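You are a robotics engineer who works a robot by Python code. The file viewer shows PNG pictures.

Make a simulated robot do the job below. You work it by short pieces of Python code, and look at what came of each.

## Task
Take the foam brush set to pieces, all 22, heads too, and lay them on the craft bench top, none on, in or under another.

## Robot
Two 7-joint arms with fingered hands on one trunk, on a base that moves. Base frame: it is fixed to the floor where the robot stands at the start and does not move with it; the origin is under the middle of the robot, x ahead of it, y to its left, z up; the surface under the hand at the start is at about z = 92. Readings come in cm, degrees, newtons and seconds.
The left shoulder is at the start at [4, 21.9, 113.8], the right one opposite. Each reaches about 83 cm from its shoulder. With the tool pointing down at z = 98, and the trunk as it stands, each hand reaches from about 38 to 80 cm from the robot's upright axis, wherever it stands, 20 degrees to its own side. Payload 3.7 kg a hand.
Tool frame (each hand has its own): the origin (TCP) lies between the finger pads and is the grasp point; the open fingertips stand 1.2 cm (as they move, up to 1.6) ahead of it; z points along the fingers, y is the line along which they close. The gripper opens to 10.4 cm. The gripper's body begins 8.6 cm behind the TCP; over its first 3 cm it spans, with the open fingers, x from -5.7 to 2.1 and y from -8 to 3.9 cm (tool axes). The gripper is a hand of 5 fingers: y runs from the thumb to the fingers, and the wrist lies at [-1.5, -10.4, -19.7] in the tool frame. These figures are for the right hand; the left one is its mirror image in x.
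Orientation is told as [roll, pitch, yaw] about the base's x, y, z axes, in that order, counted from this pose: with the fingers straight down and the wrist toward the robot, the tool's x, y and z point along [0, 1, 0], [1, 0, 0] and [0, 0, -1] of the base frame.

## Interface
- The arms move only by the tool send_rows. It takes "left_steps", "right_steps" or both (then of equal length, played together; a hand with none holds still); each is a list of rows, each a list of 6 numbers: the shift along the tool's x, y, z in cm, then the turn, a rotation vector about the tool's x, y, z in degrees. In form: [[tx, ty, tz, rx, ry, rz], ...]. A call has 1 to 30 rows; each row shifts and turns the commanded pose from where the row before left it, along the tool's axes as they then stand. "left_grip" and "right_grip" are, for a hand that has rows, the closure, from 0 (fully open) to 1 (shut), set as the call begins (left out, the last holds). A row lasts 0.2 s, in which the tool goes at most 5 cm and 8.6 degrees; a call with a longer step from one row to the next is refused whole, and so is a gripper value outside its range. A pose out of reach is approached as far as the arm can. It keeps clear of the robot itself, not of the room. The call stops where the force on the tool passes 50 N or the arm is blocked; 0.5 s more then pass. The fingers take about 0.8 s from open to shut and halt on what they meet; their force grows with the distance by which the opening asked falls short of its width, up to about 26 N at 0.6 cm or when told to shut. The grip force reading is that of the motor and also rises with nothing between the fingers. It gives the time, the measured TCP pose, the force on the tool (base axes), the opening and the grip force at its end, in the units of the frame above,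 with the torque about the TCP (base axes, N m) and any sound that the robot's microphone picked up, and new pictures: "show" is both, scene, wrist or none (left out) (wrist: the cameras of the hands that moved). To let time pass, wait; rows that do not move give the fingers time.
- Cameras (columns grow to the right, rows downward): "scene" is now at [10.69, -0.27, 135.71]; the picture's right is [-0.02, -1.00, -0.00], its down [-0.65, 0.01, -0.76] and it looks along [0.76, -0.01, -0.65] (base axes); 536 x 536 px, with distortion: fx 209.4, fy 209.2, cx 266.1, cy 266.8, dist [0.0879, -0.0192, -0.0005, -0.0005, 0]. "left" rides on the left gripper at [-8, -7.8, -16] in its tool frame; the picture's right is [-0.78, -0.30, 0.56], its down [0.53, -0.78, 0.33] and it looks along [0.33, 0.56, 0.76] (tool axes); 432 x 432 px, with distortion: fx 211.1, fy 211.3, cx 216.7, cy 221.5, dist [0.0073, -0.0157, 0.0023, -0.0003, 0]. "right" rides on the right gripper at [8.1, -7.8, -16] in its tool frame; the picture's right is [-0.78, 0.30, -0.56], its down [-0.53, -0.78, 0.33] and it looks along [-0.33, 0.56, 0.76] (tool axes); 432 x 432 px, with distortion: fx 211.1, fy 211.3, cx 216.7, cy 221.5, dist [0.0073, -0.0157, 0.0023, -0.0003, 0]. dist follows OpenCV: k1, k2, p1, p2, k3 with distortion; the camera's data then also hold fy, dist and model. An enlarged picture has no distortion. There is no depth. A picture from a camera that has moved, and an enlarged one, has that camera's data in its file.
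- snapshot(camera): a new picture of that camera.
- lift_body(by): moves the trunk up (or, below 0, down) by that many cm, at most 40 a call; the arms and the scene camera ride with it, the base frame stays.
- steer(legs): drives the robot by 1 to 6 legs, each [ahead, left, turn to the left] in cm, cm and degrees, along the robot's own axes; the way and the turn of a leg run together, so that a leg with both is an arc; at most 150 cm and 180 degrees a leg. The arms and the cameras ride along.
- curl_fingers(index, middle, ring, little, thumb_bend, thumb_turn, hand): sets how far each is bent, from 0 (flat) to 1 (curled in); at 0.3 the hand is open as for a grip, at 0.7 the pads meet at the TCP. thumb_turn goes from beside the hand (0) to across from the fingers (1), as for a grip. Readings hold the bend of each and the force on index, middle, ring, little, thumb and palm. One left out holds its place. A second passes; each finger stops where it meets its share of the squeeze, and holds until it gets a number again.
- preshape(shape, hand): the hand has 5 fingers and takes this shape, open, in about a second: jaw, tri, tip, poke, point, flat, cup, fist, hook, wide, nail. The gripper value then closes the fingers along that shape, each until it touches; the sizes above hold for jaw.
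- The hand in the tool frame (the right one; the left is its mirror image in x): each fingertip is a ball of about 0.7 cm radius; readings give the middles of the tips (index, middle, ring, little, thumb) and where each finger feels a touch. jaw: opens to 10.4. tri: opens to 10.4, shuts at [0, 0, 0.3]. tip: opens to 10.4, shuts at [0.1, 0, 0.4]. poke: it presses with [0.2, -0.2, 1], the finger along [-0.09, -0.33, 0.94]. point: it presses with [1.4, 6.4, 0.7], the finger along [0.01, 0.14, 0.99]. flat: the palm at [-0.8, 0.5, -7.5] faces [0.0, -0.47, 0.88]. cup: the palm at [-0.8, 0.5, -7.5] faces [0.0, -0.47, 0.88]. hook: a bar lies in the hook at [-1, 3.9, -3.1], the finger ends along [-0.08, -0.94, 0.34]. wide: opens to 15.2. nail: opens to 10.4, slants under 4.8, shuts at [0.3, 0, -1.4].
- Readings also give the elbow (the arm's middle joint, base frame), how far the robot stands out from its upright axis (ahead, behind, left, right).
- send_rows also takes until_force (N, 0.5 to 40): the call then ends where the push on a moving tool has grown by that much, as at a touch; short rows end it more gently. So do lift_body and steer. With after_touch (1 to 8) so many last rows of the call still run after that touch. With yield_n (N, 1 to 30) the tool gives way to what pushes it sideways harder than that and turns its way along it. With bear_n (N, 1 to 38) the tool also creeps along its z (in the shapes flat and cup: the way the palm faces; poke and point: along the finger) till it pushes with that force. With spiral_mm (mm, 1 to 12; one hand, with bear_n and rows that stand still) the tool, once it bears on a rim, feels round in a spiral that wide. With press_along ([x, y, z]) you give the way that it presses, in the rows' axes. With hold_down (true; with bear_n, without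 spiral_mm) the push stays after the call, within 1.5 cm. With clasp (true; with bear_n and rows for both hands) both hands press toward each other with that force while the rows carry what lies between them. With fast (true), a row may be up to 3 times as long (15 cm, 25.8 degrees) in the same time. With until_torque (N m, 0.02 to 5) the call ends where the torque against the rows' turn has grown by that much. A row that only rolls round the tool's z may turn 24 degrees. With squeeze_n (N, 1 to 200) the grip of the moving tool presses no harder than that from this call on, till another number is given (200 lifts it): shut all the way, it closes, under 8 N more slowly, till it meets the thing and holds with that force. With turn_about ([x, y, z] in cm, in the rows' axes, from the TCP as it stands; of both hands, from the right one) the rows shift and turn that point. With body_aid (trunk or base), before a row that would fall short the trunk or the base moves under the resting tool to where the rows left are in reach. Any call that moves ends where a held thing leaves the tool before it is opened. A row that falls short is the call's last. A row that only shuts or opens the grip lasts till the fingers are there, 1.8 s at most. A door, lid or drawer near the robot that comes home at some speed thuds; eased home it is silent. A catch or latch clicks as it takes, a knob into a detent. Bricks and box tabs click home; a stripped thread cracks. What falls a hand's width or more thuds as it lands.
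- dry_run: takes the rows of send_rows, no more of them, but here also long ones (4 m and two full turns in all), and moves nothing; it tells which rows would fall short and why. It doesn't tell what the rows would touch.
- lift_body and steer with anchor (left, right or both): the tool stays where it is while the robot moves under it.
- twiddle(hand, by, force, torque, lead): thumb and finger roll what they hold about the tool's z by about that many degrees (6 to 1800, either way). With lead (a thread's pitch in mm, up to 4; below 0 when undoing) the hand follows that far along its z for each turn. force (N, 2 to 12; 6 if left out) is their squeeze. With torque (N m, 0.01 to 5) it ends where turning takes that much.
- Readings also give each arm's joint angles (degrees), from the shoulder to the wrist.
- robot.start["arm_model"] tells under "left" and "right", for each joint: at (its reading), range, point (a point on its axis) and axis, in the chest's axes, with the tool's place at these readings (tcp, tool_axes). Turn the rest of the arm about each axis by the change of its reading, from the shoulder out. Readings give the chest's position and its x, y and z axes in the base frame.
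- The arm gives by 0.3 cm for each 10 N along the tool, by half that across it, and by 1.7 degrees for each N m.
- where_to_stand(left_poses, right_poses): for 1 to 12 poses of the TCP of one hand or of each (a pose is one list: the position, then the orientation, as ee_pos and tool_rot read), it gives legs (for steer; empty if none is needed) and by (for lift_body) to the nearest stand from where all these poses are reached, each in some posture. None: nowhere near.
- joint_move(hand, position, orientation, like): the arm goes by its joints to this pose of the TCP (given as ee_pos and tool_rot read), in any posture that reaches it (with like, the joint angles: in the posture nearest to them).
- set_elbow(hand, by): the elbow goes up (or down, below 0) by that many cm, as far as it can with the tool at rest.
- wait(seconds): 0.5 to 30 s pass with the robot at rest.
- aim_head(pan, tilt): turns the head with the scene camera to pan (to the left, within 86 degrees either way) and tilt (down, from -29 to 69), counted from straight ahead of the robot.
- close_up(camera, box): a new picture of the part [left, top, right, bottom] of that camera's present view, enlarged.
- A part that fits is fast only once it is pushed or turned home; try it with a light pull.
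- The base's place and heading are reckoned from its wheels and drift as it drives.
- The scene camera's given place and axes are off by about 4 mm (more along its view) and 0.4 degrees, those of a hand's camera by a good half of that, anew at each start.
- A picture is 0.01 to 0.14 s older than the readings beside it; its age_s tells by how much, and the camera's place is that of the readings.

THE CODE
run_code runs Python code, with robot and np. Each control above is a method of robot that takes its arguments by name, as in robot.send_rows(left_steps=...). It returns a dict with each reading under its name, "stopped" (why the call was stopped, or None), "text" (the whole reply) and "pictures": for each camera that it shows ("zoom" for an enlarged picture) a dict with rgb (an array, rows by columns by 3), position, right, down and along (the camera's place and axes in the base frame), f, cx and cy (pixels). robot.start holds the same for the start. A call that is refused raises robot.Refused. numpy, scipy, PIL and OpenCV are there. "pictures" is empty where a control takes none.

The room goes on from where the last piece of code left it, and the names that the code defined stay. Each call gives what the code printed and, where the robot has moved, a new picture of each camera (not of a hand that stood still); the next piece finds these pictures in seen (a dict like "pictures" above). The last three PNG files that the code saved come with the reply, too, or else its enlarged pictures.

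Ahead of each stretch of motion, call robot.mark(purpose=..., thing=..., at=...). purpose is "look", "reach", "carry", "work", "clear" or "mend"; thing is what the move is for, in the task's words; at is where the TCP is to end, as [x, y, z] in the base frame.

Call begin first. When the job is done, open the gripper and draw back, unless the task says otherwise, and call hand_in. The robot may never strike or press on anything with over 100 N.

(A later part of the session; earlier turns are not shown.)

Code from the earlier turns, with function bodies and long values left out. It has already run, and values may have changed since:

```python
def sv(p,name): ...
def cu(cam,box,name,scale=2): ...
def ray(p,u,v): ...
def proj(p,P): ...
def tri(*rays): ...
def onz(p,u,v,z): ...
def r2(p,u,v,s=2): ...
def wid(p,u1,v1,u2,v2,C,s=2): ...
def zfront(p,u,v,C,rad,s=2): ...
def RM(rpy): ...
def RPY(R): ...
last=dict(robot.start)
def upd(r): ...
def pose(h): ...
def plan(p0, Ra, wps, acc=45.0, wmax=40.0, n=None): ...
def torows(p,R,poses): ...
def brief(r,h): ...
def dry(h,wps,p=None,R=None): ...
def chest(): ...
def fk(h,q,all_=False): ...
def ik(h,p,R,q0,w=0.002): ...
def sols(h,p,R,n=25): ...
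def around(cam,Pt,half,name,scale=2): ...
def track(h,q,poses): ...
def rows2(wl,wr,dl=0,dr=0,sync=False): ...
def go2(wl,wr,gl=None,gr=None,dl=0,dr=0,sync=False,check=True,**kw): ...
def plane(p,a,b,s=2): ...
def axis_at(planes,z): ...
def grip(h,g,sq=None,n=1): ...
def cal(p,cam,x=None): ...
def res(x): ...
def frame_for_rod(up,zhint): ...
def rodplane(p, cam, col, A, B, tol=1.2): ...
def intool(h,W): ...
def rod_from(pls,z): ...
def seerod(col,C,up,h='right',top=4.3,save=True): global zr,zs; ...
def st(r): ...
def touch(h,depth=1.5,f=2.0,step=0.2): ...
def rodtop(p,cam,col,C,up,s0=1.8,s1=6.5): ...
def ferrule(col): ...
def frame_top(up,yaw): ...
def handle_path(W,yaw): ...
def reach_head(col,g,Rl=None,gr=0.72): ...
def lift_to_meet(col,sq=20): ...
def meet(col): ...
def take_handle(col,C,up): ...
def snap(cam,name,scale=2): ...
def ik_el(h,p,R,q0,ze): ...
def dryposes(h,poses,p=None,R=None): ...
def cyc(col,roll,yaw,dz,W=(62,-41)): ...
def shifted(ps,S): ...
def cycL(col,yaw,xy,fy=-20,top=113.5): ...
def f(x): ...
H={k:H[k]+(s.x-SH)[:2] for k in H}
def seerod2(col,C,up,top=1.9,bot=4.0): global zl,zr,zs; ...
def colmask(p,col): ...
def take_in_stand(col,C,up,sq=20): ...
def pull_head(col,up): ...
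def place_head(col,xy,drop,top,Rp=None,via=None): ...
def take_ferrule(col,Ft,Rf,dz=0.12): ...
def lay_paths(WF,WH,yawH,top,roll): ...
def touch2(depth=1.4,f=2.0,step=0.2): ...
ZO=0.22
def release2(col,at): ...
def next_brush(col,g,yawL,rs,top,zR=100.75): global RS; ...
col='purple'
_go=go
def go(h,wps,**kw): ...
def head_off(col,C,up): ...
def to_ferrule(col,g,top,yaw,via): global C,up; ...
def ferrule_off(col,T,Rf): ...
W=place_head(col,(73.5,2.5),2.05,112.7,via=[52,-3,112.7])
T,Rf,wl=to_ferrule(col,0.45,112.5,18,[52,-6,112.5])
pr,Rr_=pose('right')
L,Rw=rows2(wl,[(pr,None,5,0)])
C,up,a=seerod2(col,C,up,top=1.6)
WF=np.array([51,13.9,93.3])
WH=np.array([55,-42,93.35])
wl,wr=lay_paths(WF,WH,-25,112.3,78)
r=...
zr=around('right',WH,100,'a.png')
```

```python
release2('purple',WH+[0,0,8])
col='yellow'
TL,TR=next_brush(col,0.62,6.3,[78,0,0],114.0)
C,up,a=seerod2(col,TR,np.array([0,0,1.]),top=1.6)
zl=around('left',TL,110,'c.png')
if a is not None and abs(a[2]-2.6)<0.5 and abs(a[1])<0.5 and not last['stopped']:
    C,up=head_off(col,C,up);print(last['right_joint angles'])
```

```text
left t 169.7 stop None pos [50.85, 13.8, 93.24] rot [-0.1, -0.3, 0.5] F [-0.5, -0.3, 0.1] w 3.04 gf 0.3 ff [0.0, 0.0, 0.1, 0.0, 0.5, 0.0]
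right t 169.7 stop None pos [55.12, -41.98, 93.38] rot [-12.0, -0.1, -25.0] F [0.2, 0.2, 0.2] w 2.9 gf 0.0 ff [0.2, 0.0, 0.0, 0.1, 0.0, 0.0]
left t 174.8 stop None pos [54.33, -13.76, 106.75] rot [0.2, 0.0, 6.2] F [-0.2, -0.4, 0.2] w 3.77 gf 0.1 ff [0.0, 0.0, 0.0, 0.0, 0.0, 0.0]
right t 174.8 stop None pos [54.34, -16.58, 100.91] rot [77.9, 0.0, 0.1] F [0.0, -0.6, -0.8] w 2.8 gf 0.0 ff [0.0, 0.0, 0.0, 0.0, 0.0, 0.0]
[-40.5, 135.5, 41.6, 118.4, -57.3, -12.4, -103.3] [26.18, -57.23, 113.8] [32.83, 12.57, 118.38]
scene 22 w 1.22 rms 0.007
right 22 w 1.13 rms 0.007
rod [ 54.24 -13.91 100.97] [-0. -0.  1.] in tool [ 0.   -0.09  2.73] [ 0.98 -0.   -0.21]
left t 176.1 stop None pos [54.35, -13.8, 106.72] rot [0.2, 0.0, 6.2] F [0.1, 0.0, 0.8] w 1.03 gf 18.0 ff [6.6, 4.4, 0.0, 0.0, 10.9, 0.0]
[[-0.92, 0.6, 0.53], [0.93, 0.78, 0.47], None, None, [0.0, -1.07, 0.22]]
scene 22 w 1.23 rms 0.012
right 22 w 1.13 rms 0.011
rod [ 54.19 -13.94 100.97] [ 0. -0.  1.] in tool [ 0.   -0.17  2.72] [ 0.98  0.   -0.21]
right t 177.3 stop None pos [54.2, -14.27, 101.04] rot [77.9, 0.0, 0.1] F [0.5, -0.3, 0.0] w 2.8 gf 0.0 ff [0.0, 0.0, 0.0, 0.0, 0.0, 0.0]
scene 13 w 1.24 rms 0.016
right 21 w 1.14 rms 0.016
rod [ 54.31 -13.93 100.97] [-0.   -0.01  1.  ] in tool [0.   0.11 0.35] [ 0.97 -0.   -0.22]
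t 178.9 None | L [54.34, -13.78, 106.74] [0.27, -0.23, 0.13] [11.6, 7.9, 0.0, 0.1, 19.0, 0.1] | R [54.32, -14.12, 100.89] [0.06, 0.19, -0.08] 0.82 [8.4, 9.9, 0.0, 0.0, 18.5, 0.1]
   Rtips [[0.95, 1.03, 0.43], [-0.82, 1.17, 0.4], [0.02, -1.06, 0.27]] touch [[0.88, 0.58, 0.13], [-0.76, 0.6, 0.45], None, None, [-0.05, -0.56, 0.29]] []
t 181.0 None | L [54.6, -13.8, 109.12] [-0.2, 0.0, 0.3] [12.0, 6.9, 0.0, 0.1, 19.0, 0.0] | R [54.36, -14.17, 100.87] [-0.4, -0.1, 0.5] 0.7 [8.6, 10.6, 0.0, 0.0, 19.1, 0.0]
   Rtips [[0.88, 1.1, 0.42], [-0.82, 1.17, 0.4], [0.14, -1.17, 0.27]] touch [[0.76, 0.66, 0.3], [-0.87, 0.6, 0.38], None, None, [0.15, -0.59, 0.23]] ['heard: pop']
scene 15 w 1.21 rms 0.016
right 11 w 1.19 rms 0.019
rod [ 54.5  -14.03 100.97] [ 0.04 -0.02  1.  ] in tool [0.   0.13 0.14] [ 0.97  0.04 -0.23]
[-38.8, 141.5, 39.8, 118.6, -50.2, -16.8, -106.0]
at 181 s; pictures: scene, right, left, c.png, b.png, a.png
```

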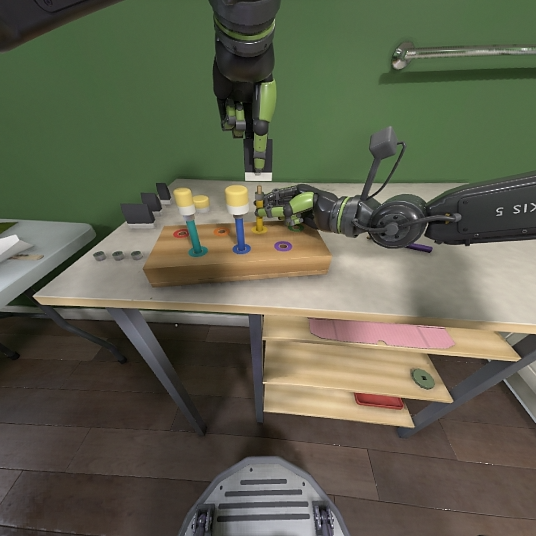

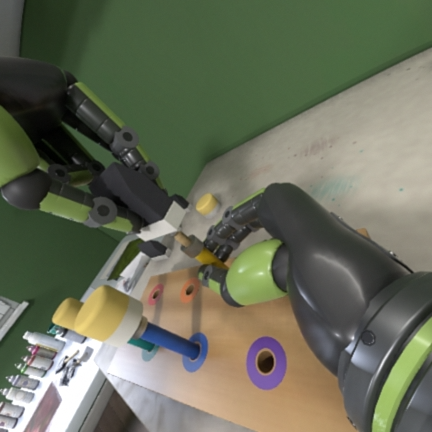

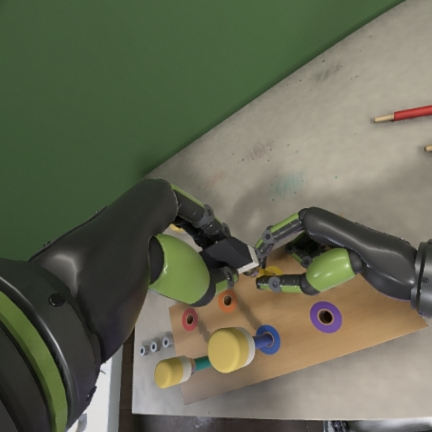

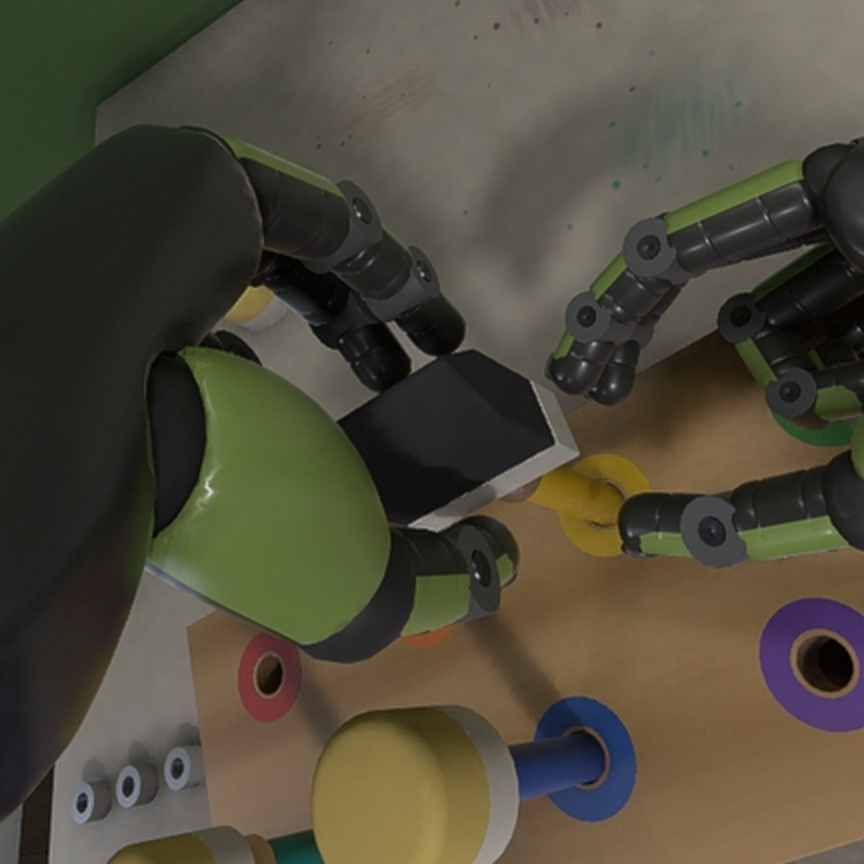

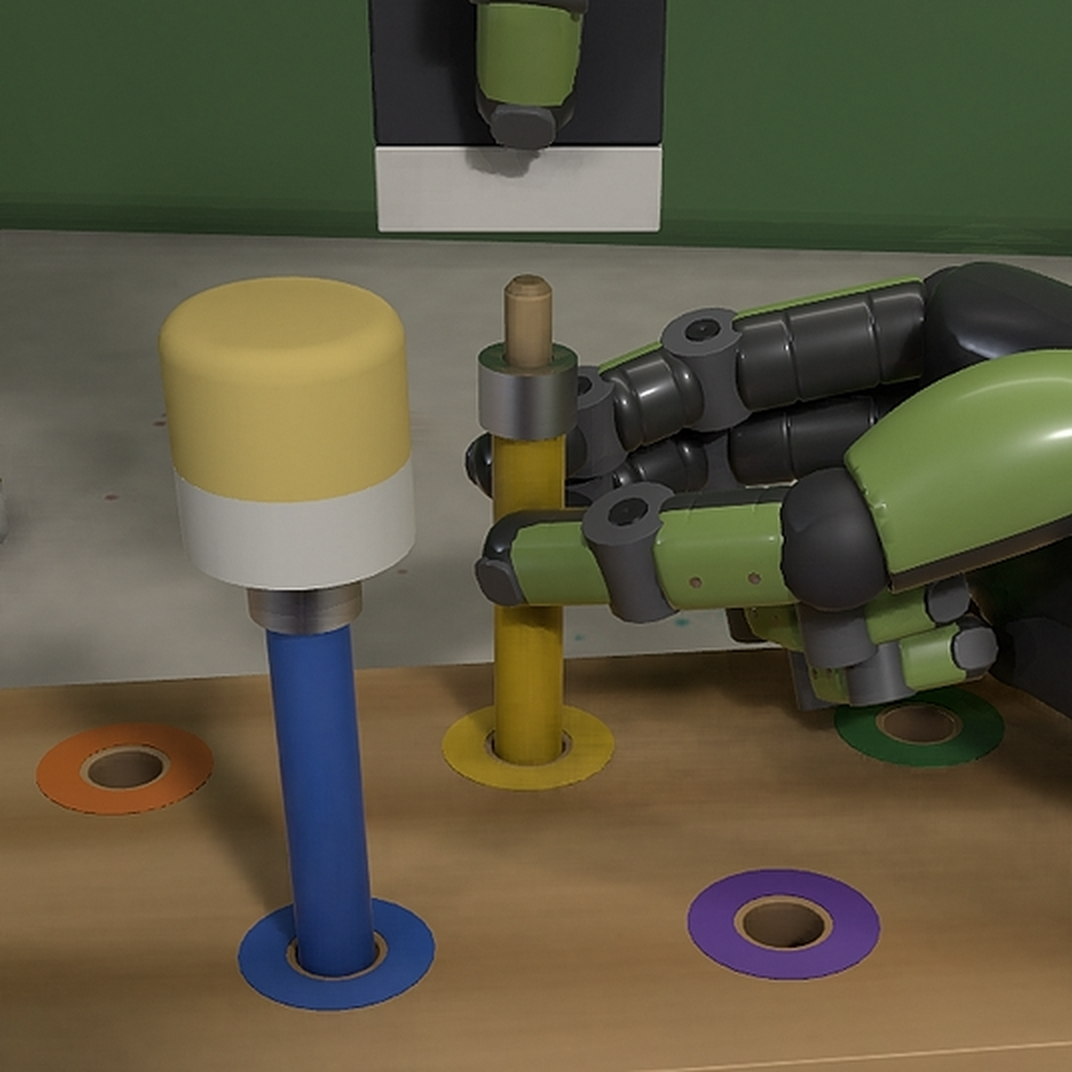

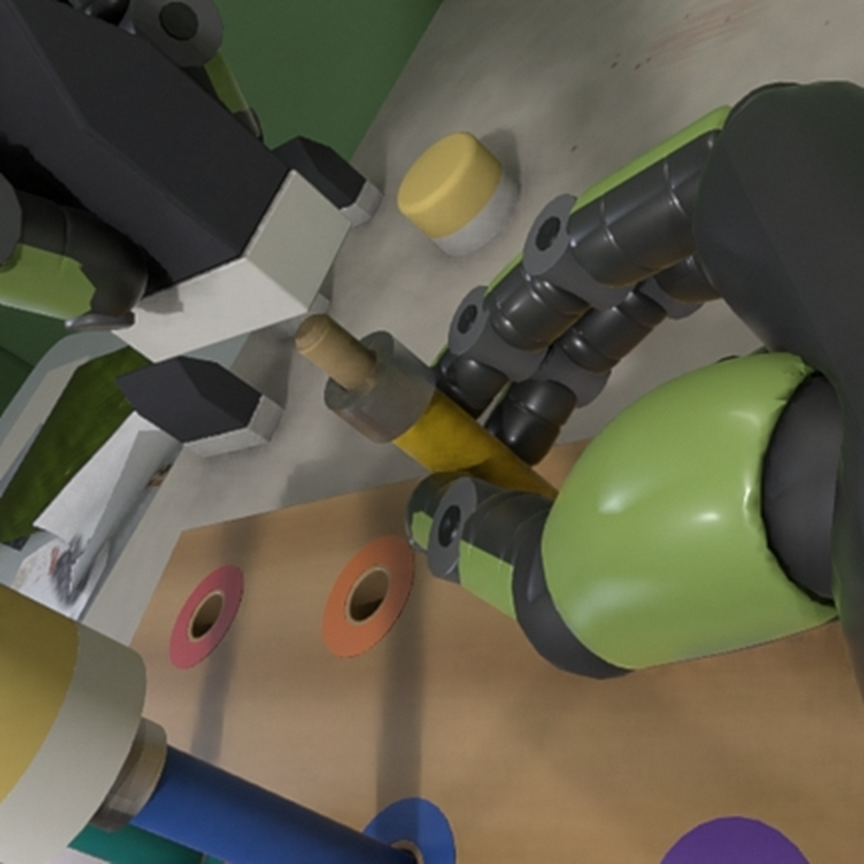

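```python
def head_and_ferrule(col,xy,drop,top,via,g,via2,top2):
    global C,up,zl
    W=place_head(col,xy,drop,top,via=via)
    zl=around('left',W,120,'d.png')
    T,Rf,wl=to_ferrule(col,g,top2,18,via2)
    pr,Rr_=pose('right')
    L,Rw=rows2(wl,[(pr,None,5,0)]);d=robot.dry_run(left_steps=L[:30],right_steps=Rw[:30])['text']
    if 'fall short' in d:print(d);raise RuntimeError('short')
    if abs(g-0.72)<0.08: r=upd(robot.send_rows(left_steps=L))
    else:
        r=upd(robot.send_rows(left_steps=L[:5]));r=upd(robot.send_rows(left_steps=L[5:],left_grip=0.72))
    brief(r,'left');print(r['right_finger forces'])
    if r['stopped']:raise RuntimeError('stopped')
    ferrule_off(col,T,Rf)
    C,up,a=seerod2(col,C,up,top=1.6);zl=around('left',T+[0,0,3.4],70,'c.png')
head_and_ferrule(col,(57,14.4),2.65,111,[56,1,111],0.69,[55,-2,111],111)
```

```text
left t 184.5 stop None pos [57.0, 14.21, 95.19] rot [-0.4, -0.1, 0.4] F [0.0, -0.6, -0.4] w 1.06 gf 6.9 ff [5.8, 2.2, 0.0, 0.0, 8.0, 0.1]
right t 184.5 stop None pos [54.35, -14.08, 100.88] rot [77.8, 0.0, 0.1] F [0.0, -0.2, 0.7] w 0.74 gf 7.0 ff [2.7, 4.6, 0.0, 0.0, 7.0, 0.1]
[[0.88, 1.1, 0.42], [-0.82, 1.17, 0.4], [-2.58, -0.38, -6.66], [-3.66, -0.52, -7.04], [0.01, -1.22, 0.29]] [[0.78, 0.56, 0.21], [-0.8, 0.61, 0.39], None, None, [0.01, -0.72, 0.34]]
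left t 186.0 stop stopped in row 5 (left hand): the force on the tool changed by as much as was asked; the commanded pose now lies on the row's line, as far along as the tool got pos [56.83, 14.34, 94.74] rot [-0.4, -0.1, 0.4] F [-0.4, 0.4, 0.0] w 1.07 gf 7.1 ff [5.3, 2.9, 0.0, 0.0, 7.9, 0.0]
scene 14 w 1.26 rms 0.009
right 12 w 1.24 rms 0.176
rod [ 54.37 -13.97 100.97] [-0.2  -0.02  0.98] in tool [0.   0.05 0.16] [ 0.95 -0.2  -0.22]
left t 187.5 stop None pos [56.83, 14.35, 94.7] rot [-0.4, -0.1, 0.4] F [-0.1, -0.3, -0.4] w 3.37 gf 0.0 ff [0.0, 0.0, 0.0, 0.1, 0.0, 0.0]
left t 191.6 stop None pos [53.7, -14.06, 103.8] rot [0.1, 0.1, 17.7] F [0.3, -1.1, 1.7] w 3.37 gf 0.1 ff [0.0, 0.0, 0.0, 0.1, 0.1, 0.0]
[2.5, 4.7, 0.1, 0.0, 7.0, 0.0]
err [ 0.05  0.08 -0.24]
left t 192.9 stop None pos [53.66, -14.14, 104.01] rot [0.2, 0.0, 18.0] F [0.3, -0.7, -0.7] w 3.36 gf 0.0 ff [0.0, 0.1, 0.0, 0.2, 0.1, 0.1]
left t 195.0 stop None pos [53.62, -14.1, 104.0] rot [0.2, 0.0, 18.0] F [0.3, -0.1, 0.3] w 0.98 gf 4.3 ff [2.4, 1.8, 0.0, 0.0, 3.1, 0.0]
[[-0.6, 1.19, 0.43], [0.37, 0.91, 0.41], None, None, [-0.02, -0.37, 0.25]]
left t 196.2 stop None pos [53.05, -13.99, 107.42] rot [0.2, 0.1, 18.0] F [-0.4, 0.1, 0.7] w 1.01 gf 2.7 ff [2.3, 0.5, 0.0, 0.0, 2.2, 0.1]
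[[-0.69, 1.1, 0.38], [0.31, 0.81, 0.42], None, None, [-0.28, -0.36, 0.34]] [[0.81, 0.5, 0.16], [-0.94, 0.48, 0.41], None, None, [0.07, -0.66, 0.32]]
scene 16 w 1.25 rms 0.015
right 14 w 1.26 rms 0.034
rod [ 54.18 -14.18 100.97] [-0.02 -0.04  1.  ] in tool [ 0.   -0.04  0.21] [ 0.97 -0.02 -0.25]
at 196 s; pictures: scene, left, b.png, a.png, c.png
```

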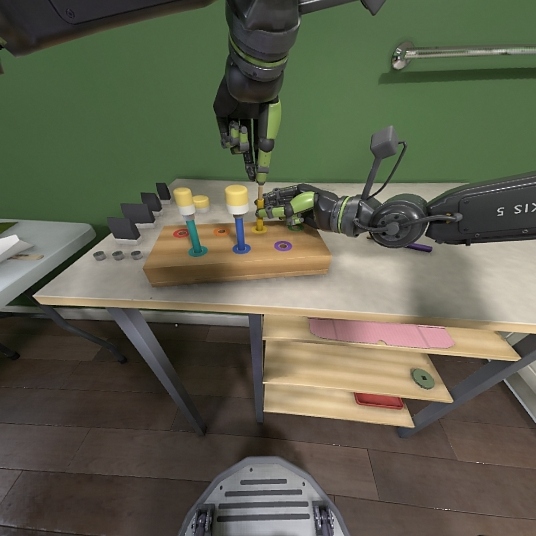

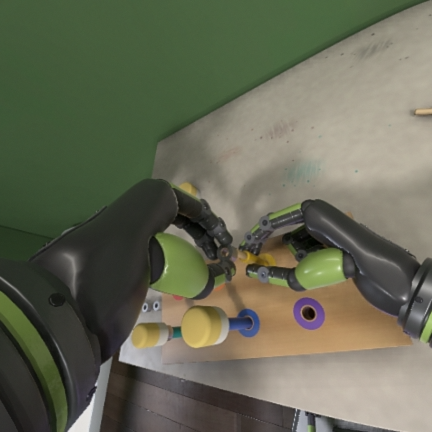

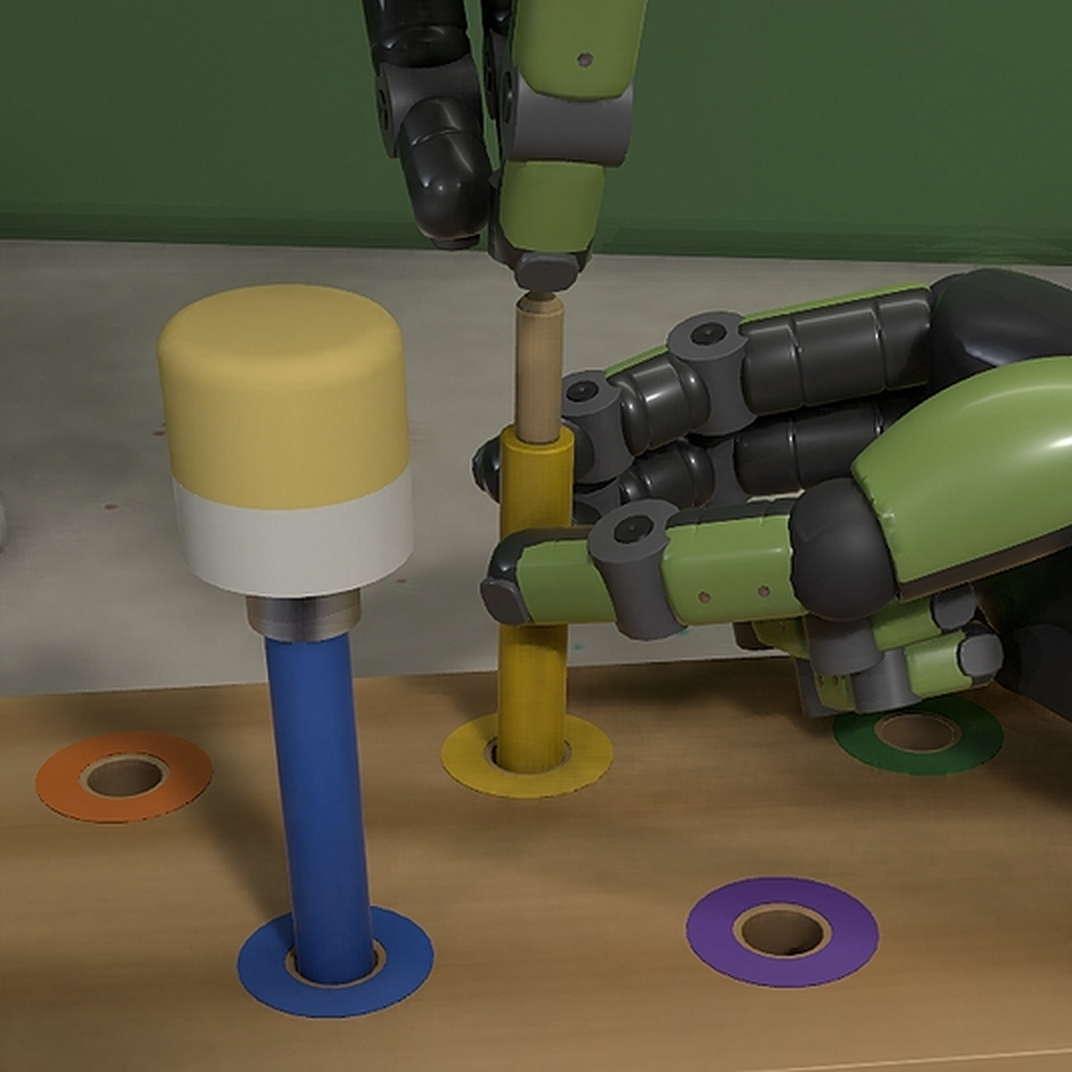

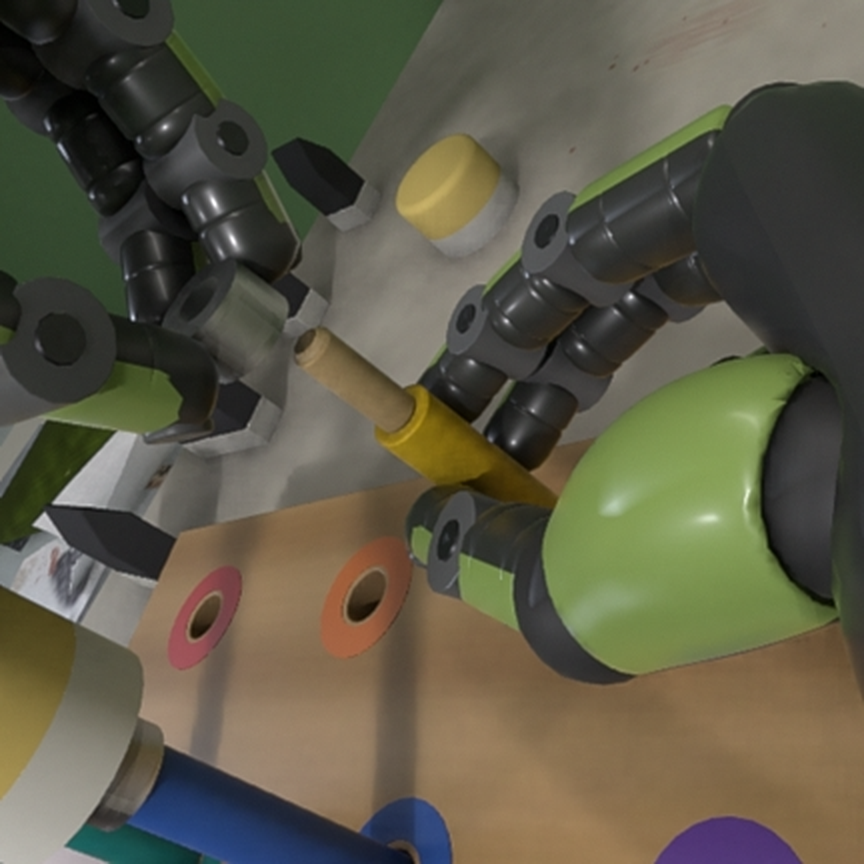

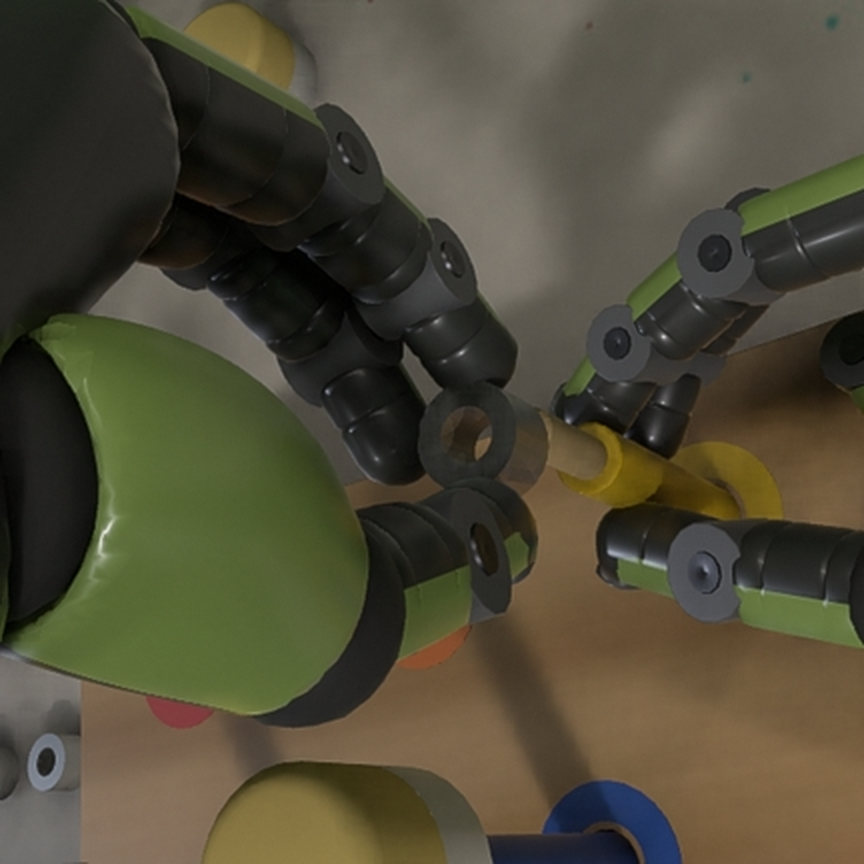

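```python
_seerod2=seerod2
def seerod2(col,C,up,top=1.6,bot=4.0):
    C2,up2,a=_seerod2(col,C,np.array([0,0,1.]),top=top,bot=bot)
    hole=np.r_[H[col],95.0]
    if a is not None and (np.linalg.norm(up2[:2])>0.07):
        up2=C2-hole;up2[:2]=np.clip(up2[:2]/up2[2],-0.04,0.04);up2[2]=1;up2/=np.linalg.norm(up2);print('tilt taken from the hole',up2)
    return C2,up2,a
def lay(col,WF,WH,yawH,top,roll):
    global zr,zl
    WF=np.array(WF,float);WH=np.array(WH,float)
    robot.mark(purpose='carry',thing='ferrule and handle of the %s brush'%col,at=WH.tolist())
    wl,wr=lay_paths(WF,WH,yawH,top,roll)
    r=go2(wl,wr,dr=2);print(r['right_joint angles'],r['right_elbow'],r.get('right_touch'),r.get('left_touch'))
    if r['stopped']:raise RuntimeError('stopped')
    r=touch('right',1.6);r=touch('left',1.4)
    zr=around('right',WH,130,'a.png');zl=around('left',WF,90,'b.png')
    return WH
WH=lay(col,[45.7,16.7,93.3],[48,-42,93.35],-25,111,77)
```

```text
left t 202.1 stop None pos [45.62, 16.69, 93.7] rot [0.1, -0.4, 0.0] F [0.2, -0.3, -1.2] w 1.01 gf 3.3 ff [2.4, 0.4, 0.0, 0.1, 2.0, 0.1]
right t 202.1 stop None pos [48.03, -41.75, 93.93] rot [-13.0, 0.0, -25.4] F [-0.2, 0.5, 0.4] w 0.82 gf 6.6 ff [2.5, 3.7, 0.0, 0.0, 6.3, 0.0]
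[-25.4, 135.7, 46.0, 119.2, -88.4, 85.2, -100.3] [21.07, -56.88, 117.15] [[0.9, 0.58, 0.13], [-0.78, 0.53, 0.36], None, None, [-0.03, -0.74, 0.34]] [[-0.78, 1.13, 0.43], [0.33, 0.75, 0.34], None, None, [-0.31, -0.4, 0.28]]
right t 203.5 stop stopped in row 4 (right hand): the force on the tool changed by as much as was asked; the commanded pose now lies on the row's line, as far along as the tool got pos [48.08, -41.99, 93.41] rot [-12.9, 0.0, -25.4] F [-0.6, -1.3, 1.0] w 0.83 gf 7.0 ff [4.0, 3.9, 0.0, 0.0, 6.5, 0.0]
left t 204.9 stop stopped in row 5 (left hand): the force on the tool changed by as much as was asked; the commanded pose now lies on the row's line, as far along as the tool got pos [45.61, 16.65, 93.21] rot [0.1, -0.4, 0.0] F [-0.4, 1.0, 0.6] w 0.99 gf 2.8 ff [2.5, 0.2, 0.1, 0.1, 2.8, 0.0]
at 205 s; pictures: scene, right, left, a.png, b.png
```

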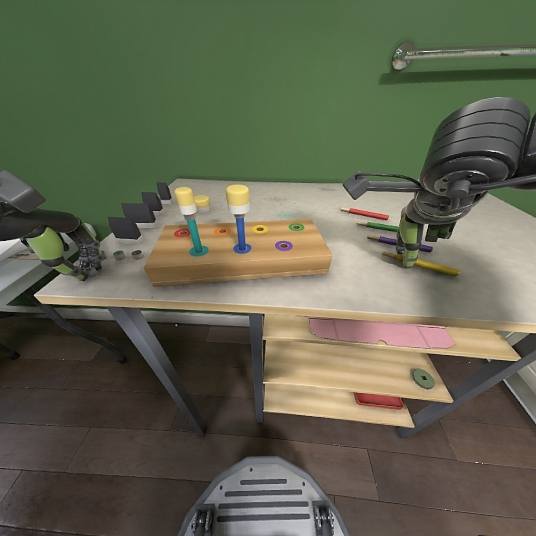

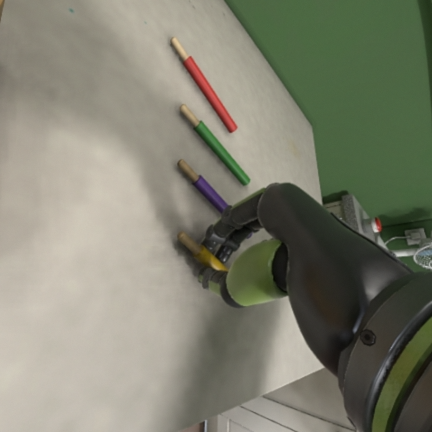

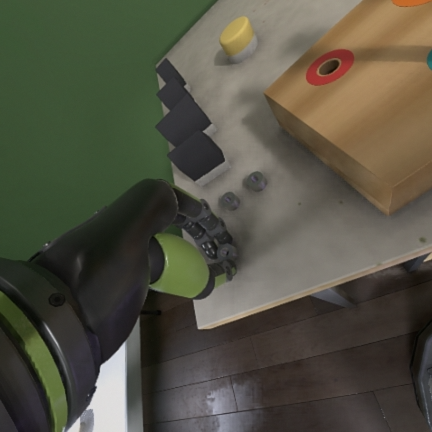

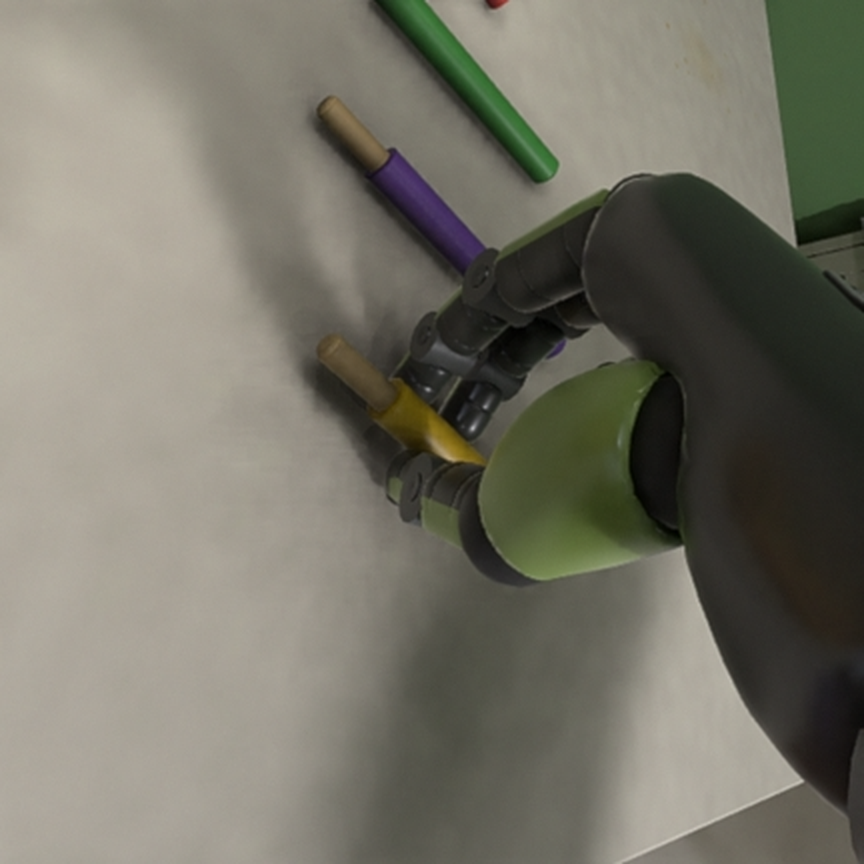

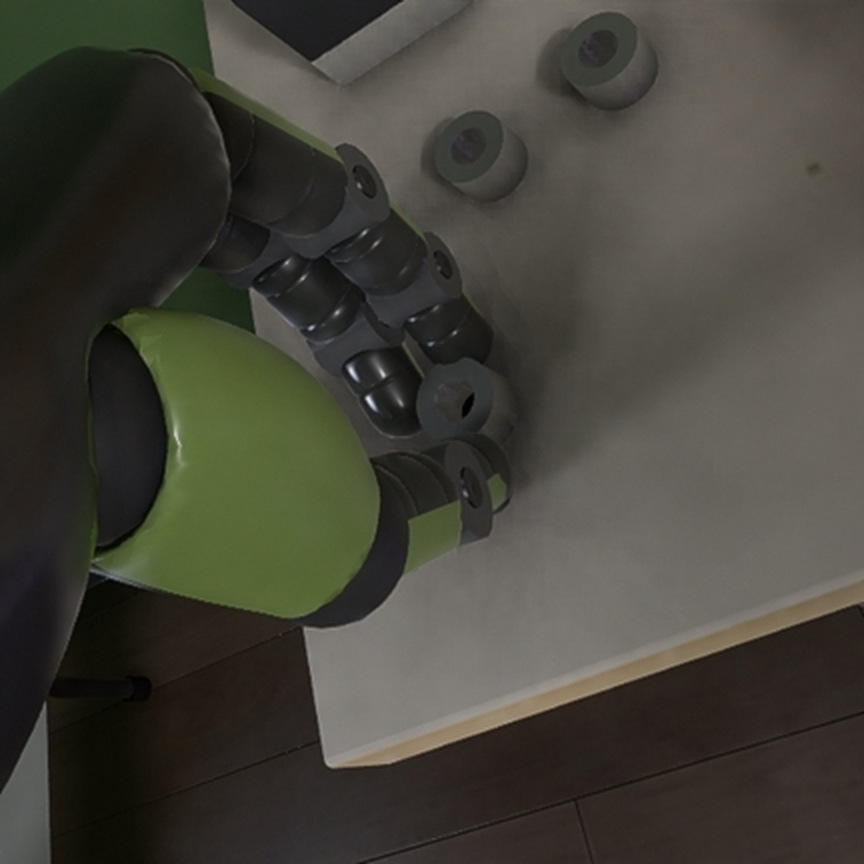

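```python
release2('yellow',WH+[0,0,8])
col='blue'
TL,TR=next_brush(col,0.5,-10,[78,0,0],111.5)
C,up,a=seerod2(col,TR,np.array([0,0,1.]),top=1.6)
zl=around('left',TL,110,'c.png')
if a is not None and abs(a[2]-2.6)<0.5 and abs(a[1])<0.5 and not last['stopped']:
    C,up=head_off(col,C,up);print(last['right_joint angles'])
```

```text
left t 206.4 stop None pos [45.61, 16.65, 93.22] rot [0.1, -0.4, 0.0] F [0.2, -0.2, 0.3] w 3.08 gf 0.0 ff [0.0, 0.0, 0.0, 0.0, 0.1, 0.0]
right t 206.4 stop None pos [48.1, -41.75, 93.3] rot [-12.9, -0.1, -25.4] F [0.6, -0.7, 1.5] w 2.8 gf 0.1 ff [2.4, 0.1, 0.0, 0.0, 0.0, 0.1]
left t 211.9 stop None pos [47.52, -10.48, 105.74] rot [-0.2, 0.3, -9.6] F [-0.2, -0.4, -0.2] w 5.18 gf 0.2 ff [0.0, 0.1, 0.0, 0.1, 0.1, 0.0]
right t 211.9 stop None pos [47.45, -13.38, 101.1] rot [78.3, 0.0, 0.1] F [0.0, -0.8, 0.5] w 2.82 gf 0.1 ff [0.0, 0.0, 0.0, 0.0, 0.0, 0.1]
[-63.5, 125.0, 76.2, 132.8, -149.1, 23.2, -18.9] [27.61, -60.72, 105.24] [31.35, 20.18, 116.87]
scene 21 w 1.18 rms 0.006
right 22 w 1.11 rms 0.011
rod [ 47.51 -10.72 100.97] [-0. -0.  1.] in tool [0.   0.06 2.72] [ 0.98 -0.   -0.21]
left t 213.6 stop None pos [47.52, -10.5, 105.74] rot [-0.2, 0.3, -9.6] F [-0.8, -0.1, 0.3] w 2.34 gf 17.5 ff [8.7, 8.7, 0.0, 0.1, 16.8, 0.1]
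[[-0.74, 1.41, 0.46], [0.69, 1.32, 0.41], None, None, [0.06, -1.87, 0.29]]
scene 21 w 1.18 rms 0.005
right 22 w 1.1 rms 0.007
rod [ 47.46 -10.67 100.97] [-0. -0.  1.] in tool [0.   0.02 2.75] [ 0.98 -0.   -0.21]
right t 214.6 stop None pos [47.38, -10.86, 100.96] rot [77.8, 0.1, 0.1] F [0.2, 0.8, -0.2] w 2.82 gf 0.1 ff [0.0, 0.0, 0.0, 0.0, 0.1, 0.0]
scene 11 w 1.18 rms 0.007
right 19 w 1.12 rms 0.008
rod [ 47.44 -10.65 100.97] [ 0.   -0.01  1.  ] in tool [0.   0.06 0.22] [ 0.98  0.   -0.22]
t 216.3 None | L [47.54, -10.49, 105.75] [-0.33, -0.57, 0.23] [9.1, 8.5, 0.0, 0.0, 17.1, 0.1] | R [47.39, -10.84, 100.92] [0.43, 0.62, -0.09] 0.71 [9.4, 9.4, 0.1, 0.0, 18.6, 0.1]
   Rtips [[0.93, 0.99, 0.37], [-0.75, 1.1, 0.37], [-0.03, -1.08, 0.18]] touch [[0.91, 0.6, 0.33], [-0.85, 0.67, 0.33], None, None, [0.08, -0.56, 0.27]] []
t 218.3 None | L [47.58, -10.7, 108.18] [-0.7, -0.3, 0.2] [8.8, 8.7, 0.1, 0.0, 16.9, 0.0] | R [47.36, -10.91, 100.97] [-0.3, 0.2, -0.9] 0.71 [9.3, 9.5, 0.1, 0.0, 19.0, 0.0]
   Rtips [[0.94, 0.93, 0.42], [-0.75, 1.1, 0.37], [0.03, -1.12, 0.3]] touch [[0.9, 0.64, 0.2], [-0.83, 0.72, 0.3], None, None, [0.08, -0.61, 0.21]] ['heard: pop']
scene 12 w 1.16 rms 0.01
right 12 w 1.23 rms 0.024
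rod [ 47.42 -10.83 100.97] [ 0.07 -0.02  1.  ] in tool [0.   0.06 0.09] [ 0.97  0.07 -0.23]
tilt taken from the hole [-0.01 -0.02  1.  ]
[-62.8, 130.4, 76.3, 132.2, -152.5, 26.9, -13.3]
at 218 s; pictures: scene, right, left, c.png, b.png, a.png
```

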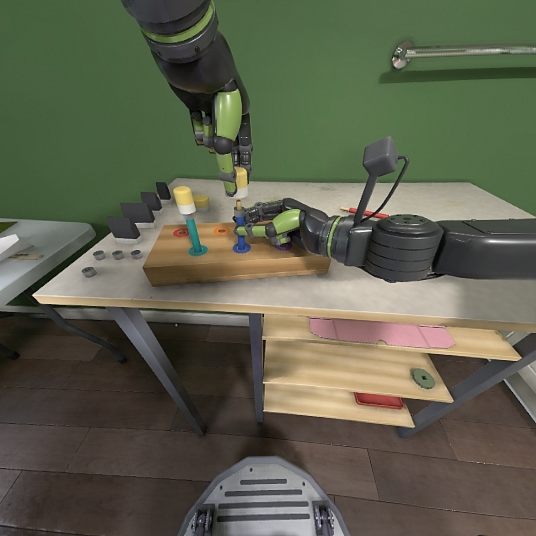

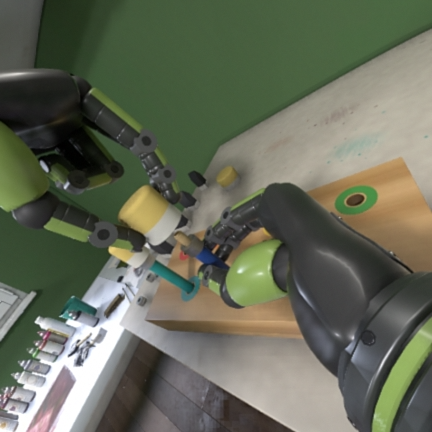

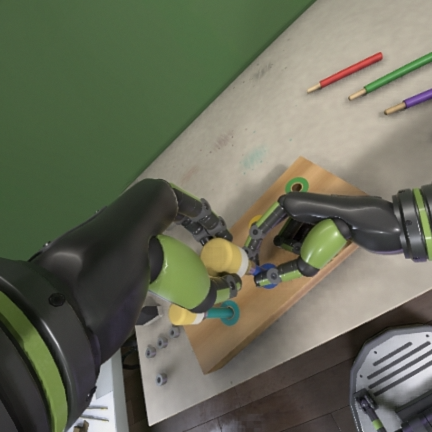

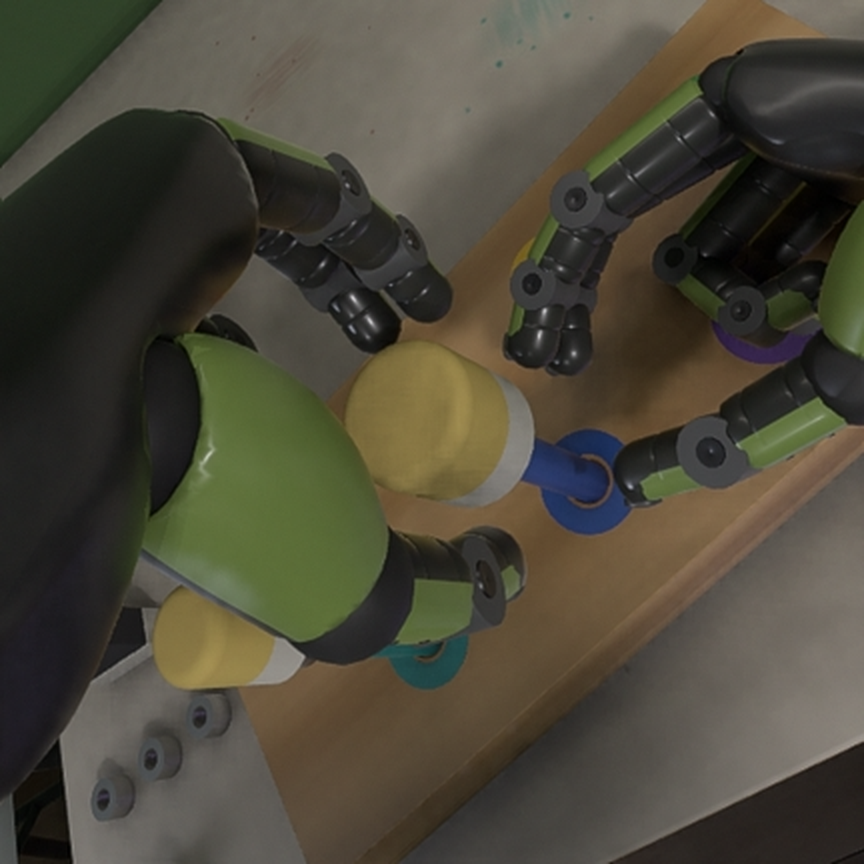

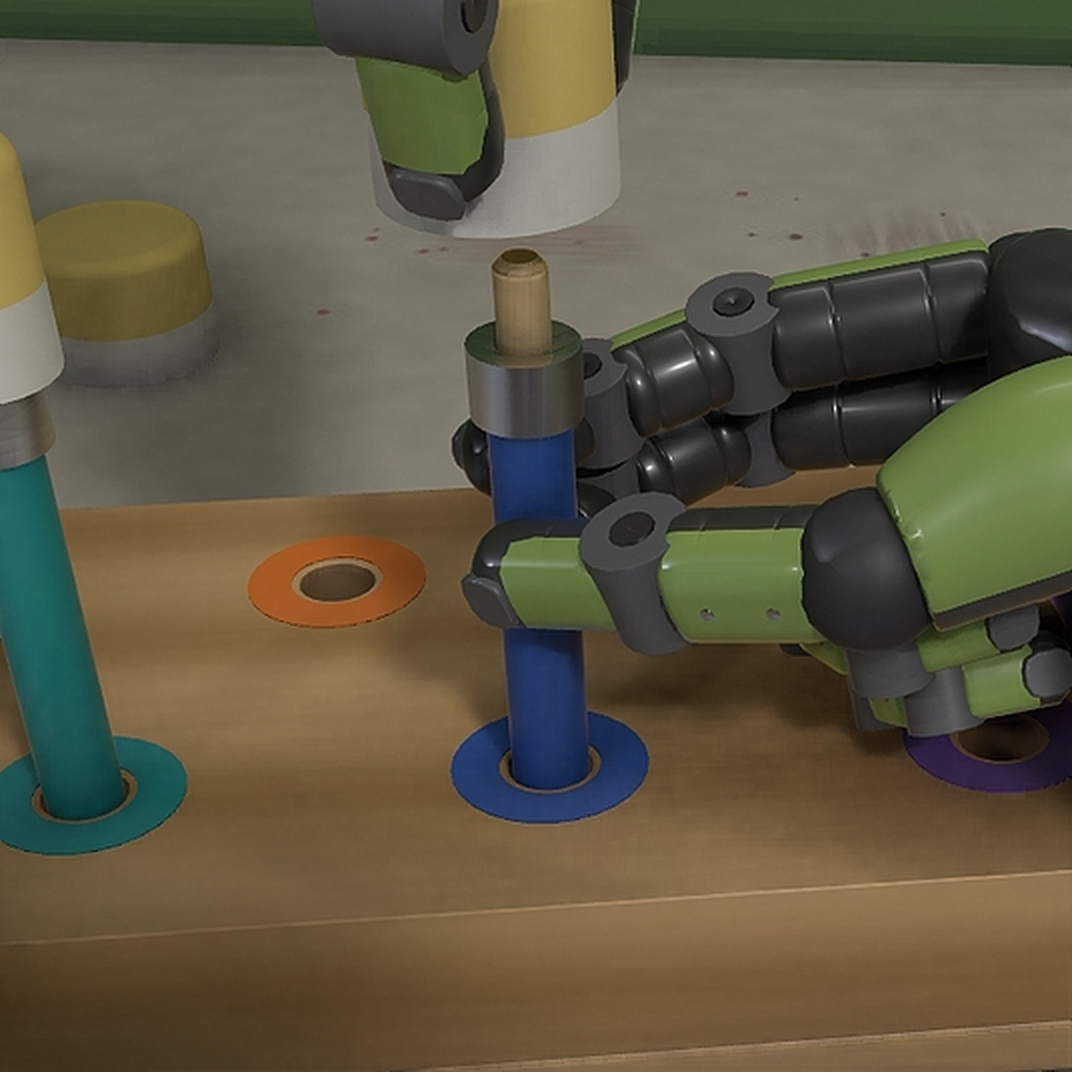

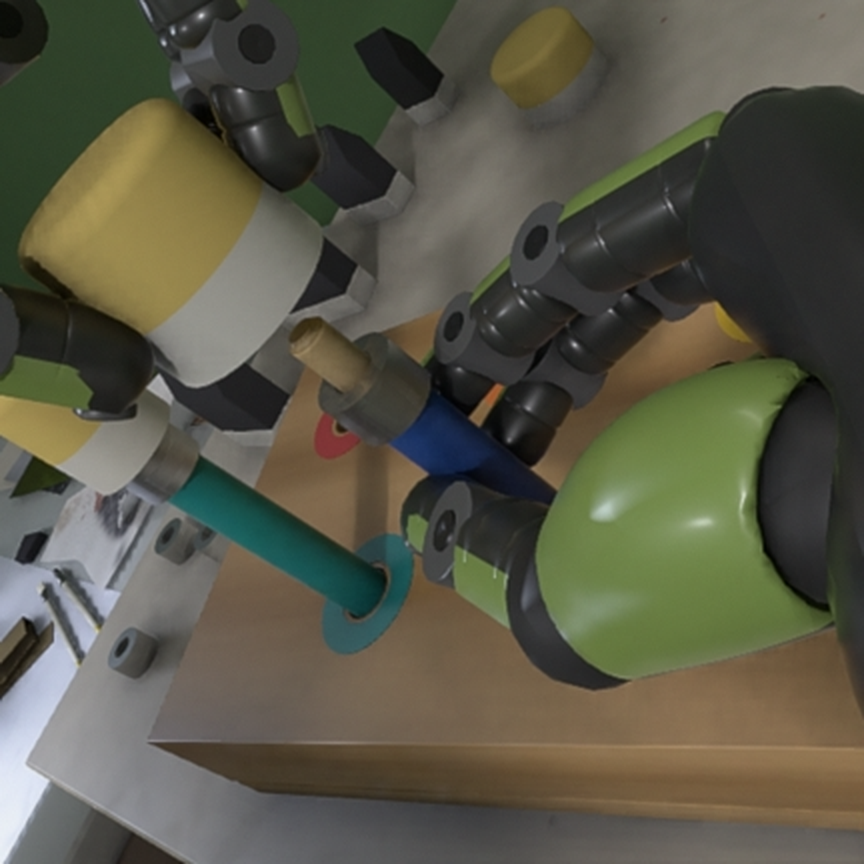

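```python
head_and_ferrule(col,(66.3,4.5),1.65,111,[54,-2,111],0.56,[53,-4,111],111)
WH=lay(col,[45.7,13.1,93.3],[59,-58,93.35],-30,111,77)
```

```text
left t 221.6 stop None pos [66.35, 4.52, 94.45] rot [0.5, -0.2, -0.4] F [-0.3, -0.7, -0.1] w 2.43 gf 4.8 ff [3.3, 2.5, 0.0, 0.1, 5.8, 0.0]
right t 221.6 stop None pos [47.37, -10.86, 100.98] rot [77.8, 0.1, 0.1] F [-0.5, -0.5, -0.1] w 0.7 gf 7.1 ff [4.0, 3.2, 0.0, 0.0, 7.0, 0.0]
[[0.95, 0.95, 0.4], [-0.75, 1.1, 0.37], [-2.46, -0.48, -6.48], [-3.69, -0.58, -7.04], [0.01, -1.27, 0.27]] [[0.81, 0.5, 0.25], [-0.89, 0.51, 0.43], None, None, [-0.03, -0.72, 0.25]]
left t 223.3 stop stopped in row 6 (left hand): the force on the tool changed by as much as was asked; the commanded pose now lies on the row's line, as far along as the tool got pos [66.49, 4.47, 93.73] rot [0.5, -0.2, -0.4] F [0.5, 0.0, 1.2] w 2.48 gf 5.8 ff [4.0, 3.5, 0.1, 0.1, 6.5, 0.0]
scene 11 w 1.18 rms 0.014
right 12 w 1.24 rms 0.03
rod [ 47.22 -10.75 100.97] [ 0.06 -0.01  1.  ] in tool [ 0.   -0.15  0.1 ] [ 0.97  0.06 -0.22]
left t 224.6 stop None pos [66.49, 4.48, 93.7] rot [0.5, -0.2, -0.4] F [0.3, 0.6, -0.9] w 4.64 gf 0.0 ff [0.1, 0.1, 0.0, 0.0, 0.1, 0.0]
left t 229.3 stop None pos [47.31, -10.76, 104.02] rot [-0.2, -0.1, 18.0] F [-0.8, 0.3, 0.0] w 3.14 gf 0.1 ff [0.0, 0.1, 0.0, 0.1, 0.1, 0.0]
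[4.1, 3.1, 0.0, 0.0, 7.2, 0.1]
err [-0.02  0.08 -0.02]
left t 230.6 stop None pos [47.18, -10.78, 104.11] rot [-0.2, -0.1, 18.0] F [-0.1, -0.7, 0.9] w 0.56 gf 2.9 ff [2.4, 1.2, 0.0, 0.0, 2.9, 0.1]
[[-0.55, 0.52, 0.5], [0.42, 0.48, 0.43], None, None, [0.0, -0.91, 0.32]]
left t 231.9 stop None pos [47.59, -10.64, 107.5] rot [-0.2, -0.1, 18.0] F [-0.2, -0.8, 0.4] w 0.49 gf 4.2 ff [3.6, 2.0, 0.1, 0.1, 4.6, 0.0]
[[-0.63, 0.5, 0.5], [0.53, 0.56, 0.4], None, None, [0.01, -0.89, 0.34]] [[0.85, 0.46, 0.22], [-0.84, 0.62, 0.38], None, None, [0.11, -0.69, 0.2]]
scene 12 w 1.17 rms 0.008
right 16 w 1.24 rms 0.055
rod [ 47.46 -10.83 100.97] [-0.01 -0.03  1.  ] in tool [0.   0.19 0.18] [ 0.97 -0.01 -0.24]
left t 238.1 stop None pos [45.63, 13.12, 93.77] rot [-0.2, 0.2, 0.1] F [-0.6, -0.7, 0.0] w 0.49 gf 4.0 ff [4.0, 2.0, 0.0, 0.0, 4.6, 0.1]
right t 238.1 stop None pos [59.03, -57.78, 94.16] rot [-12.8, 0.1, -29.9] F [-0.1, 0.1, 0.6] w 0.59 gf 7.1 ff [3.5, 3.0, 0.0, 0.0, 6.5, 0.0]
[-31.7, 134.0, 31.8, 86.4, -90.1, 70.6, -127.6] [23.22, -58.07, 115.02] [[0.9, 0.53, 0.34], [-0.95, 0.64, 0.47], None, None, [0.03, -0.71, 0.29]] [[-0.57, 0.52, 0.54], [0.45, 0.49, 0.4], None, None, [-0.07, -0.83, 0.3]]
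right t 239.7 stop stopped in row 5 (right hand): the force on the tool changed by as much as was asked; the commanded pose now lies on the row's line, as far along as the tool got pos [59.02, -57.92, 93.37] rot [-12.8, 0.1, -29.9] F [0.1, 0.0, 0.5] w 0.76 gf 7.2 ff [3.9, 3.3, 0.0, 0.0, 7.2, 0.1]
left t 241.2 stop stopped in row 5 (left hand): the force on the tool changed by as much as was asked; the commanded pose now lies on the row's line, as far along as the tool got pos [45.62, 13.07, 93.35] rot [-0.3, 0.1, 0.1] F [0.2, 0.7, 0.2] w 0.45 gf 4.0 ff [4.4, 2.1, 0.0, 0.0, 4.5, 0.0]
at 241 s; pictures: scene, right, left, c.png, a.png, b.png
```

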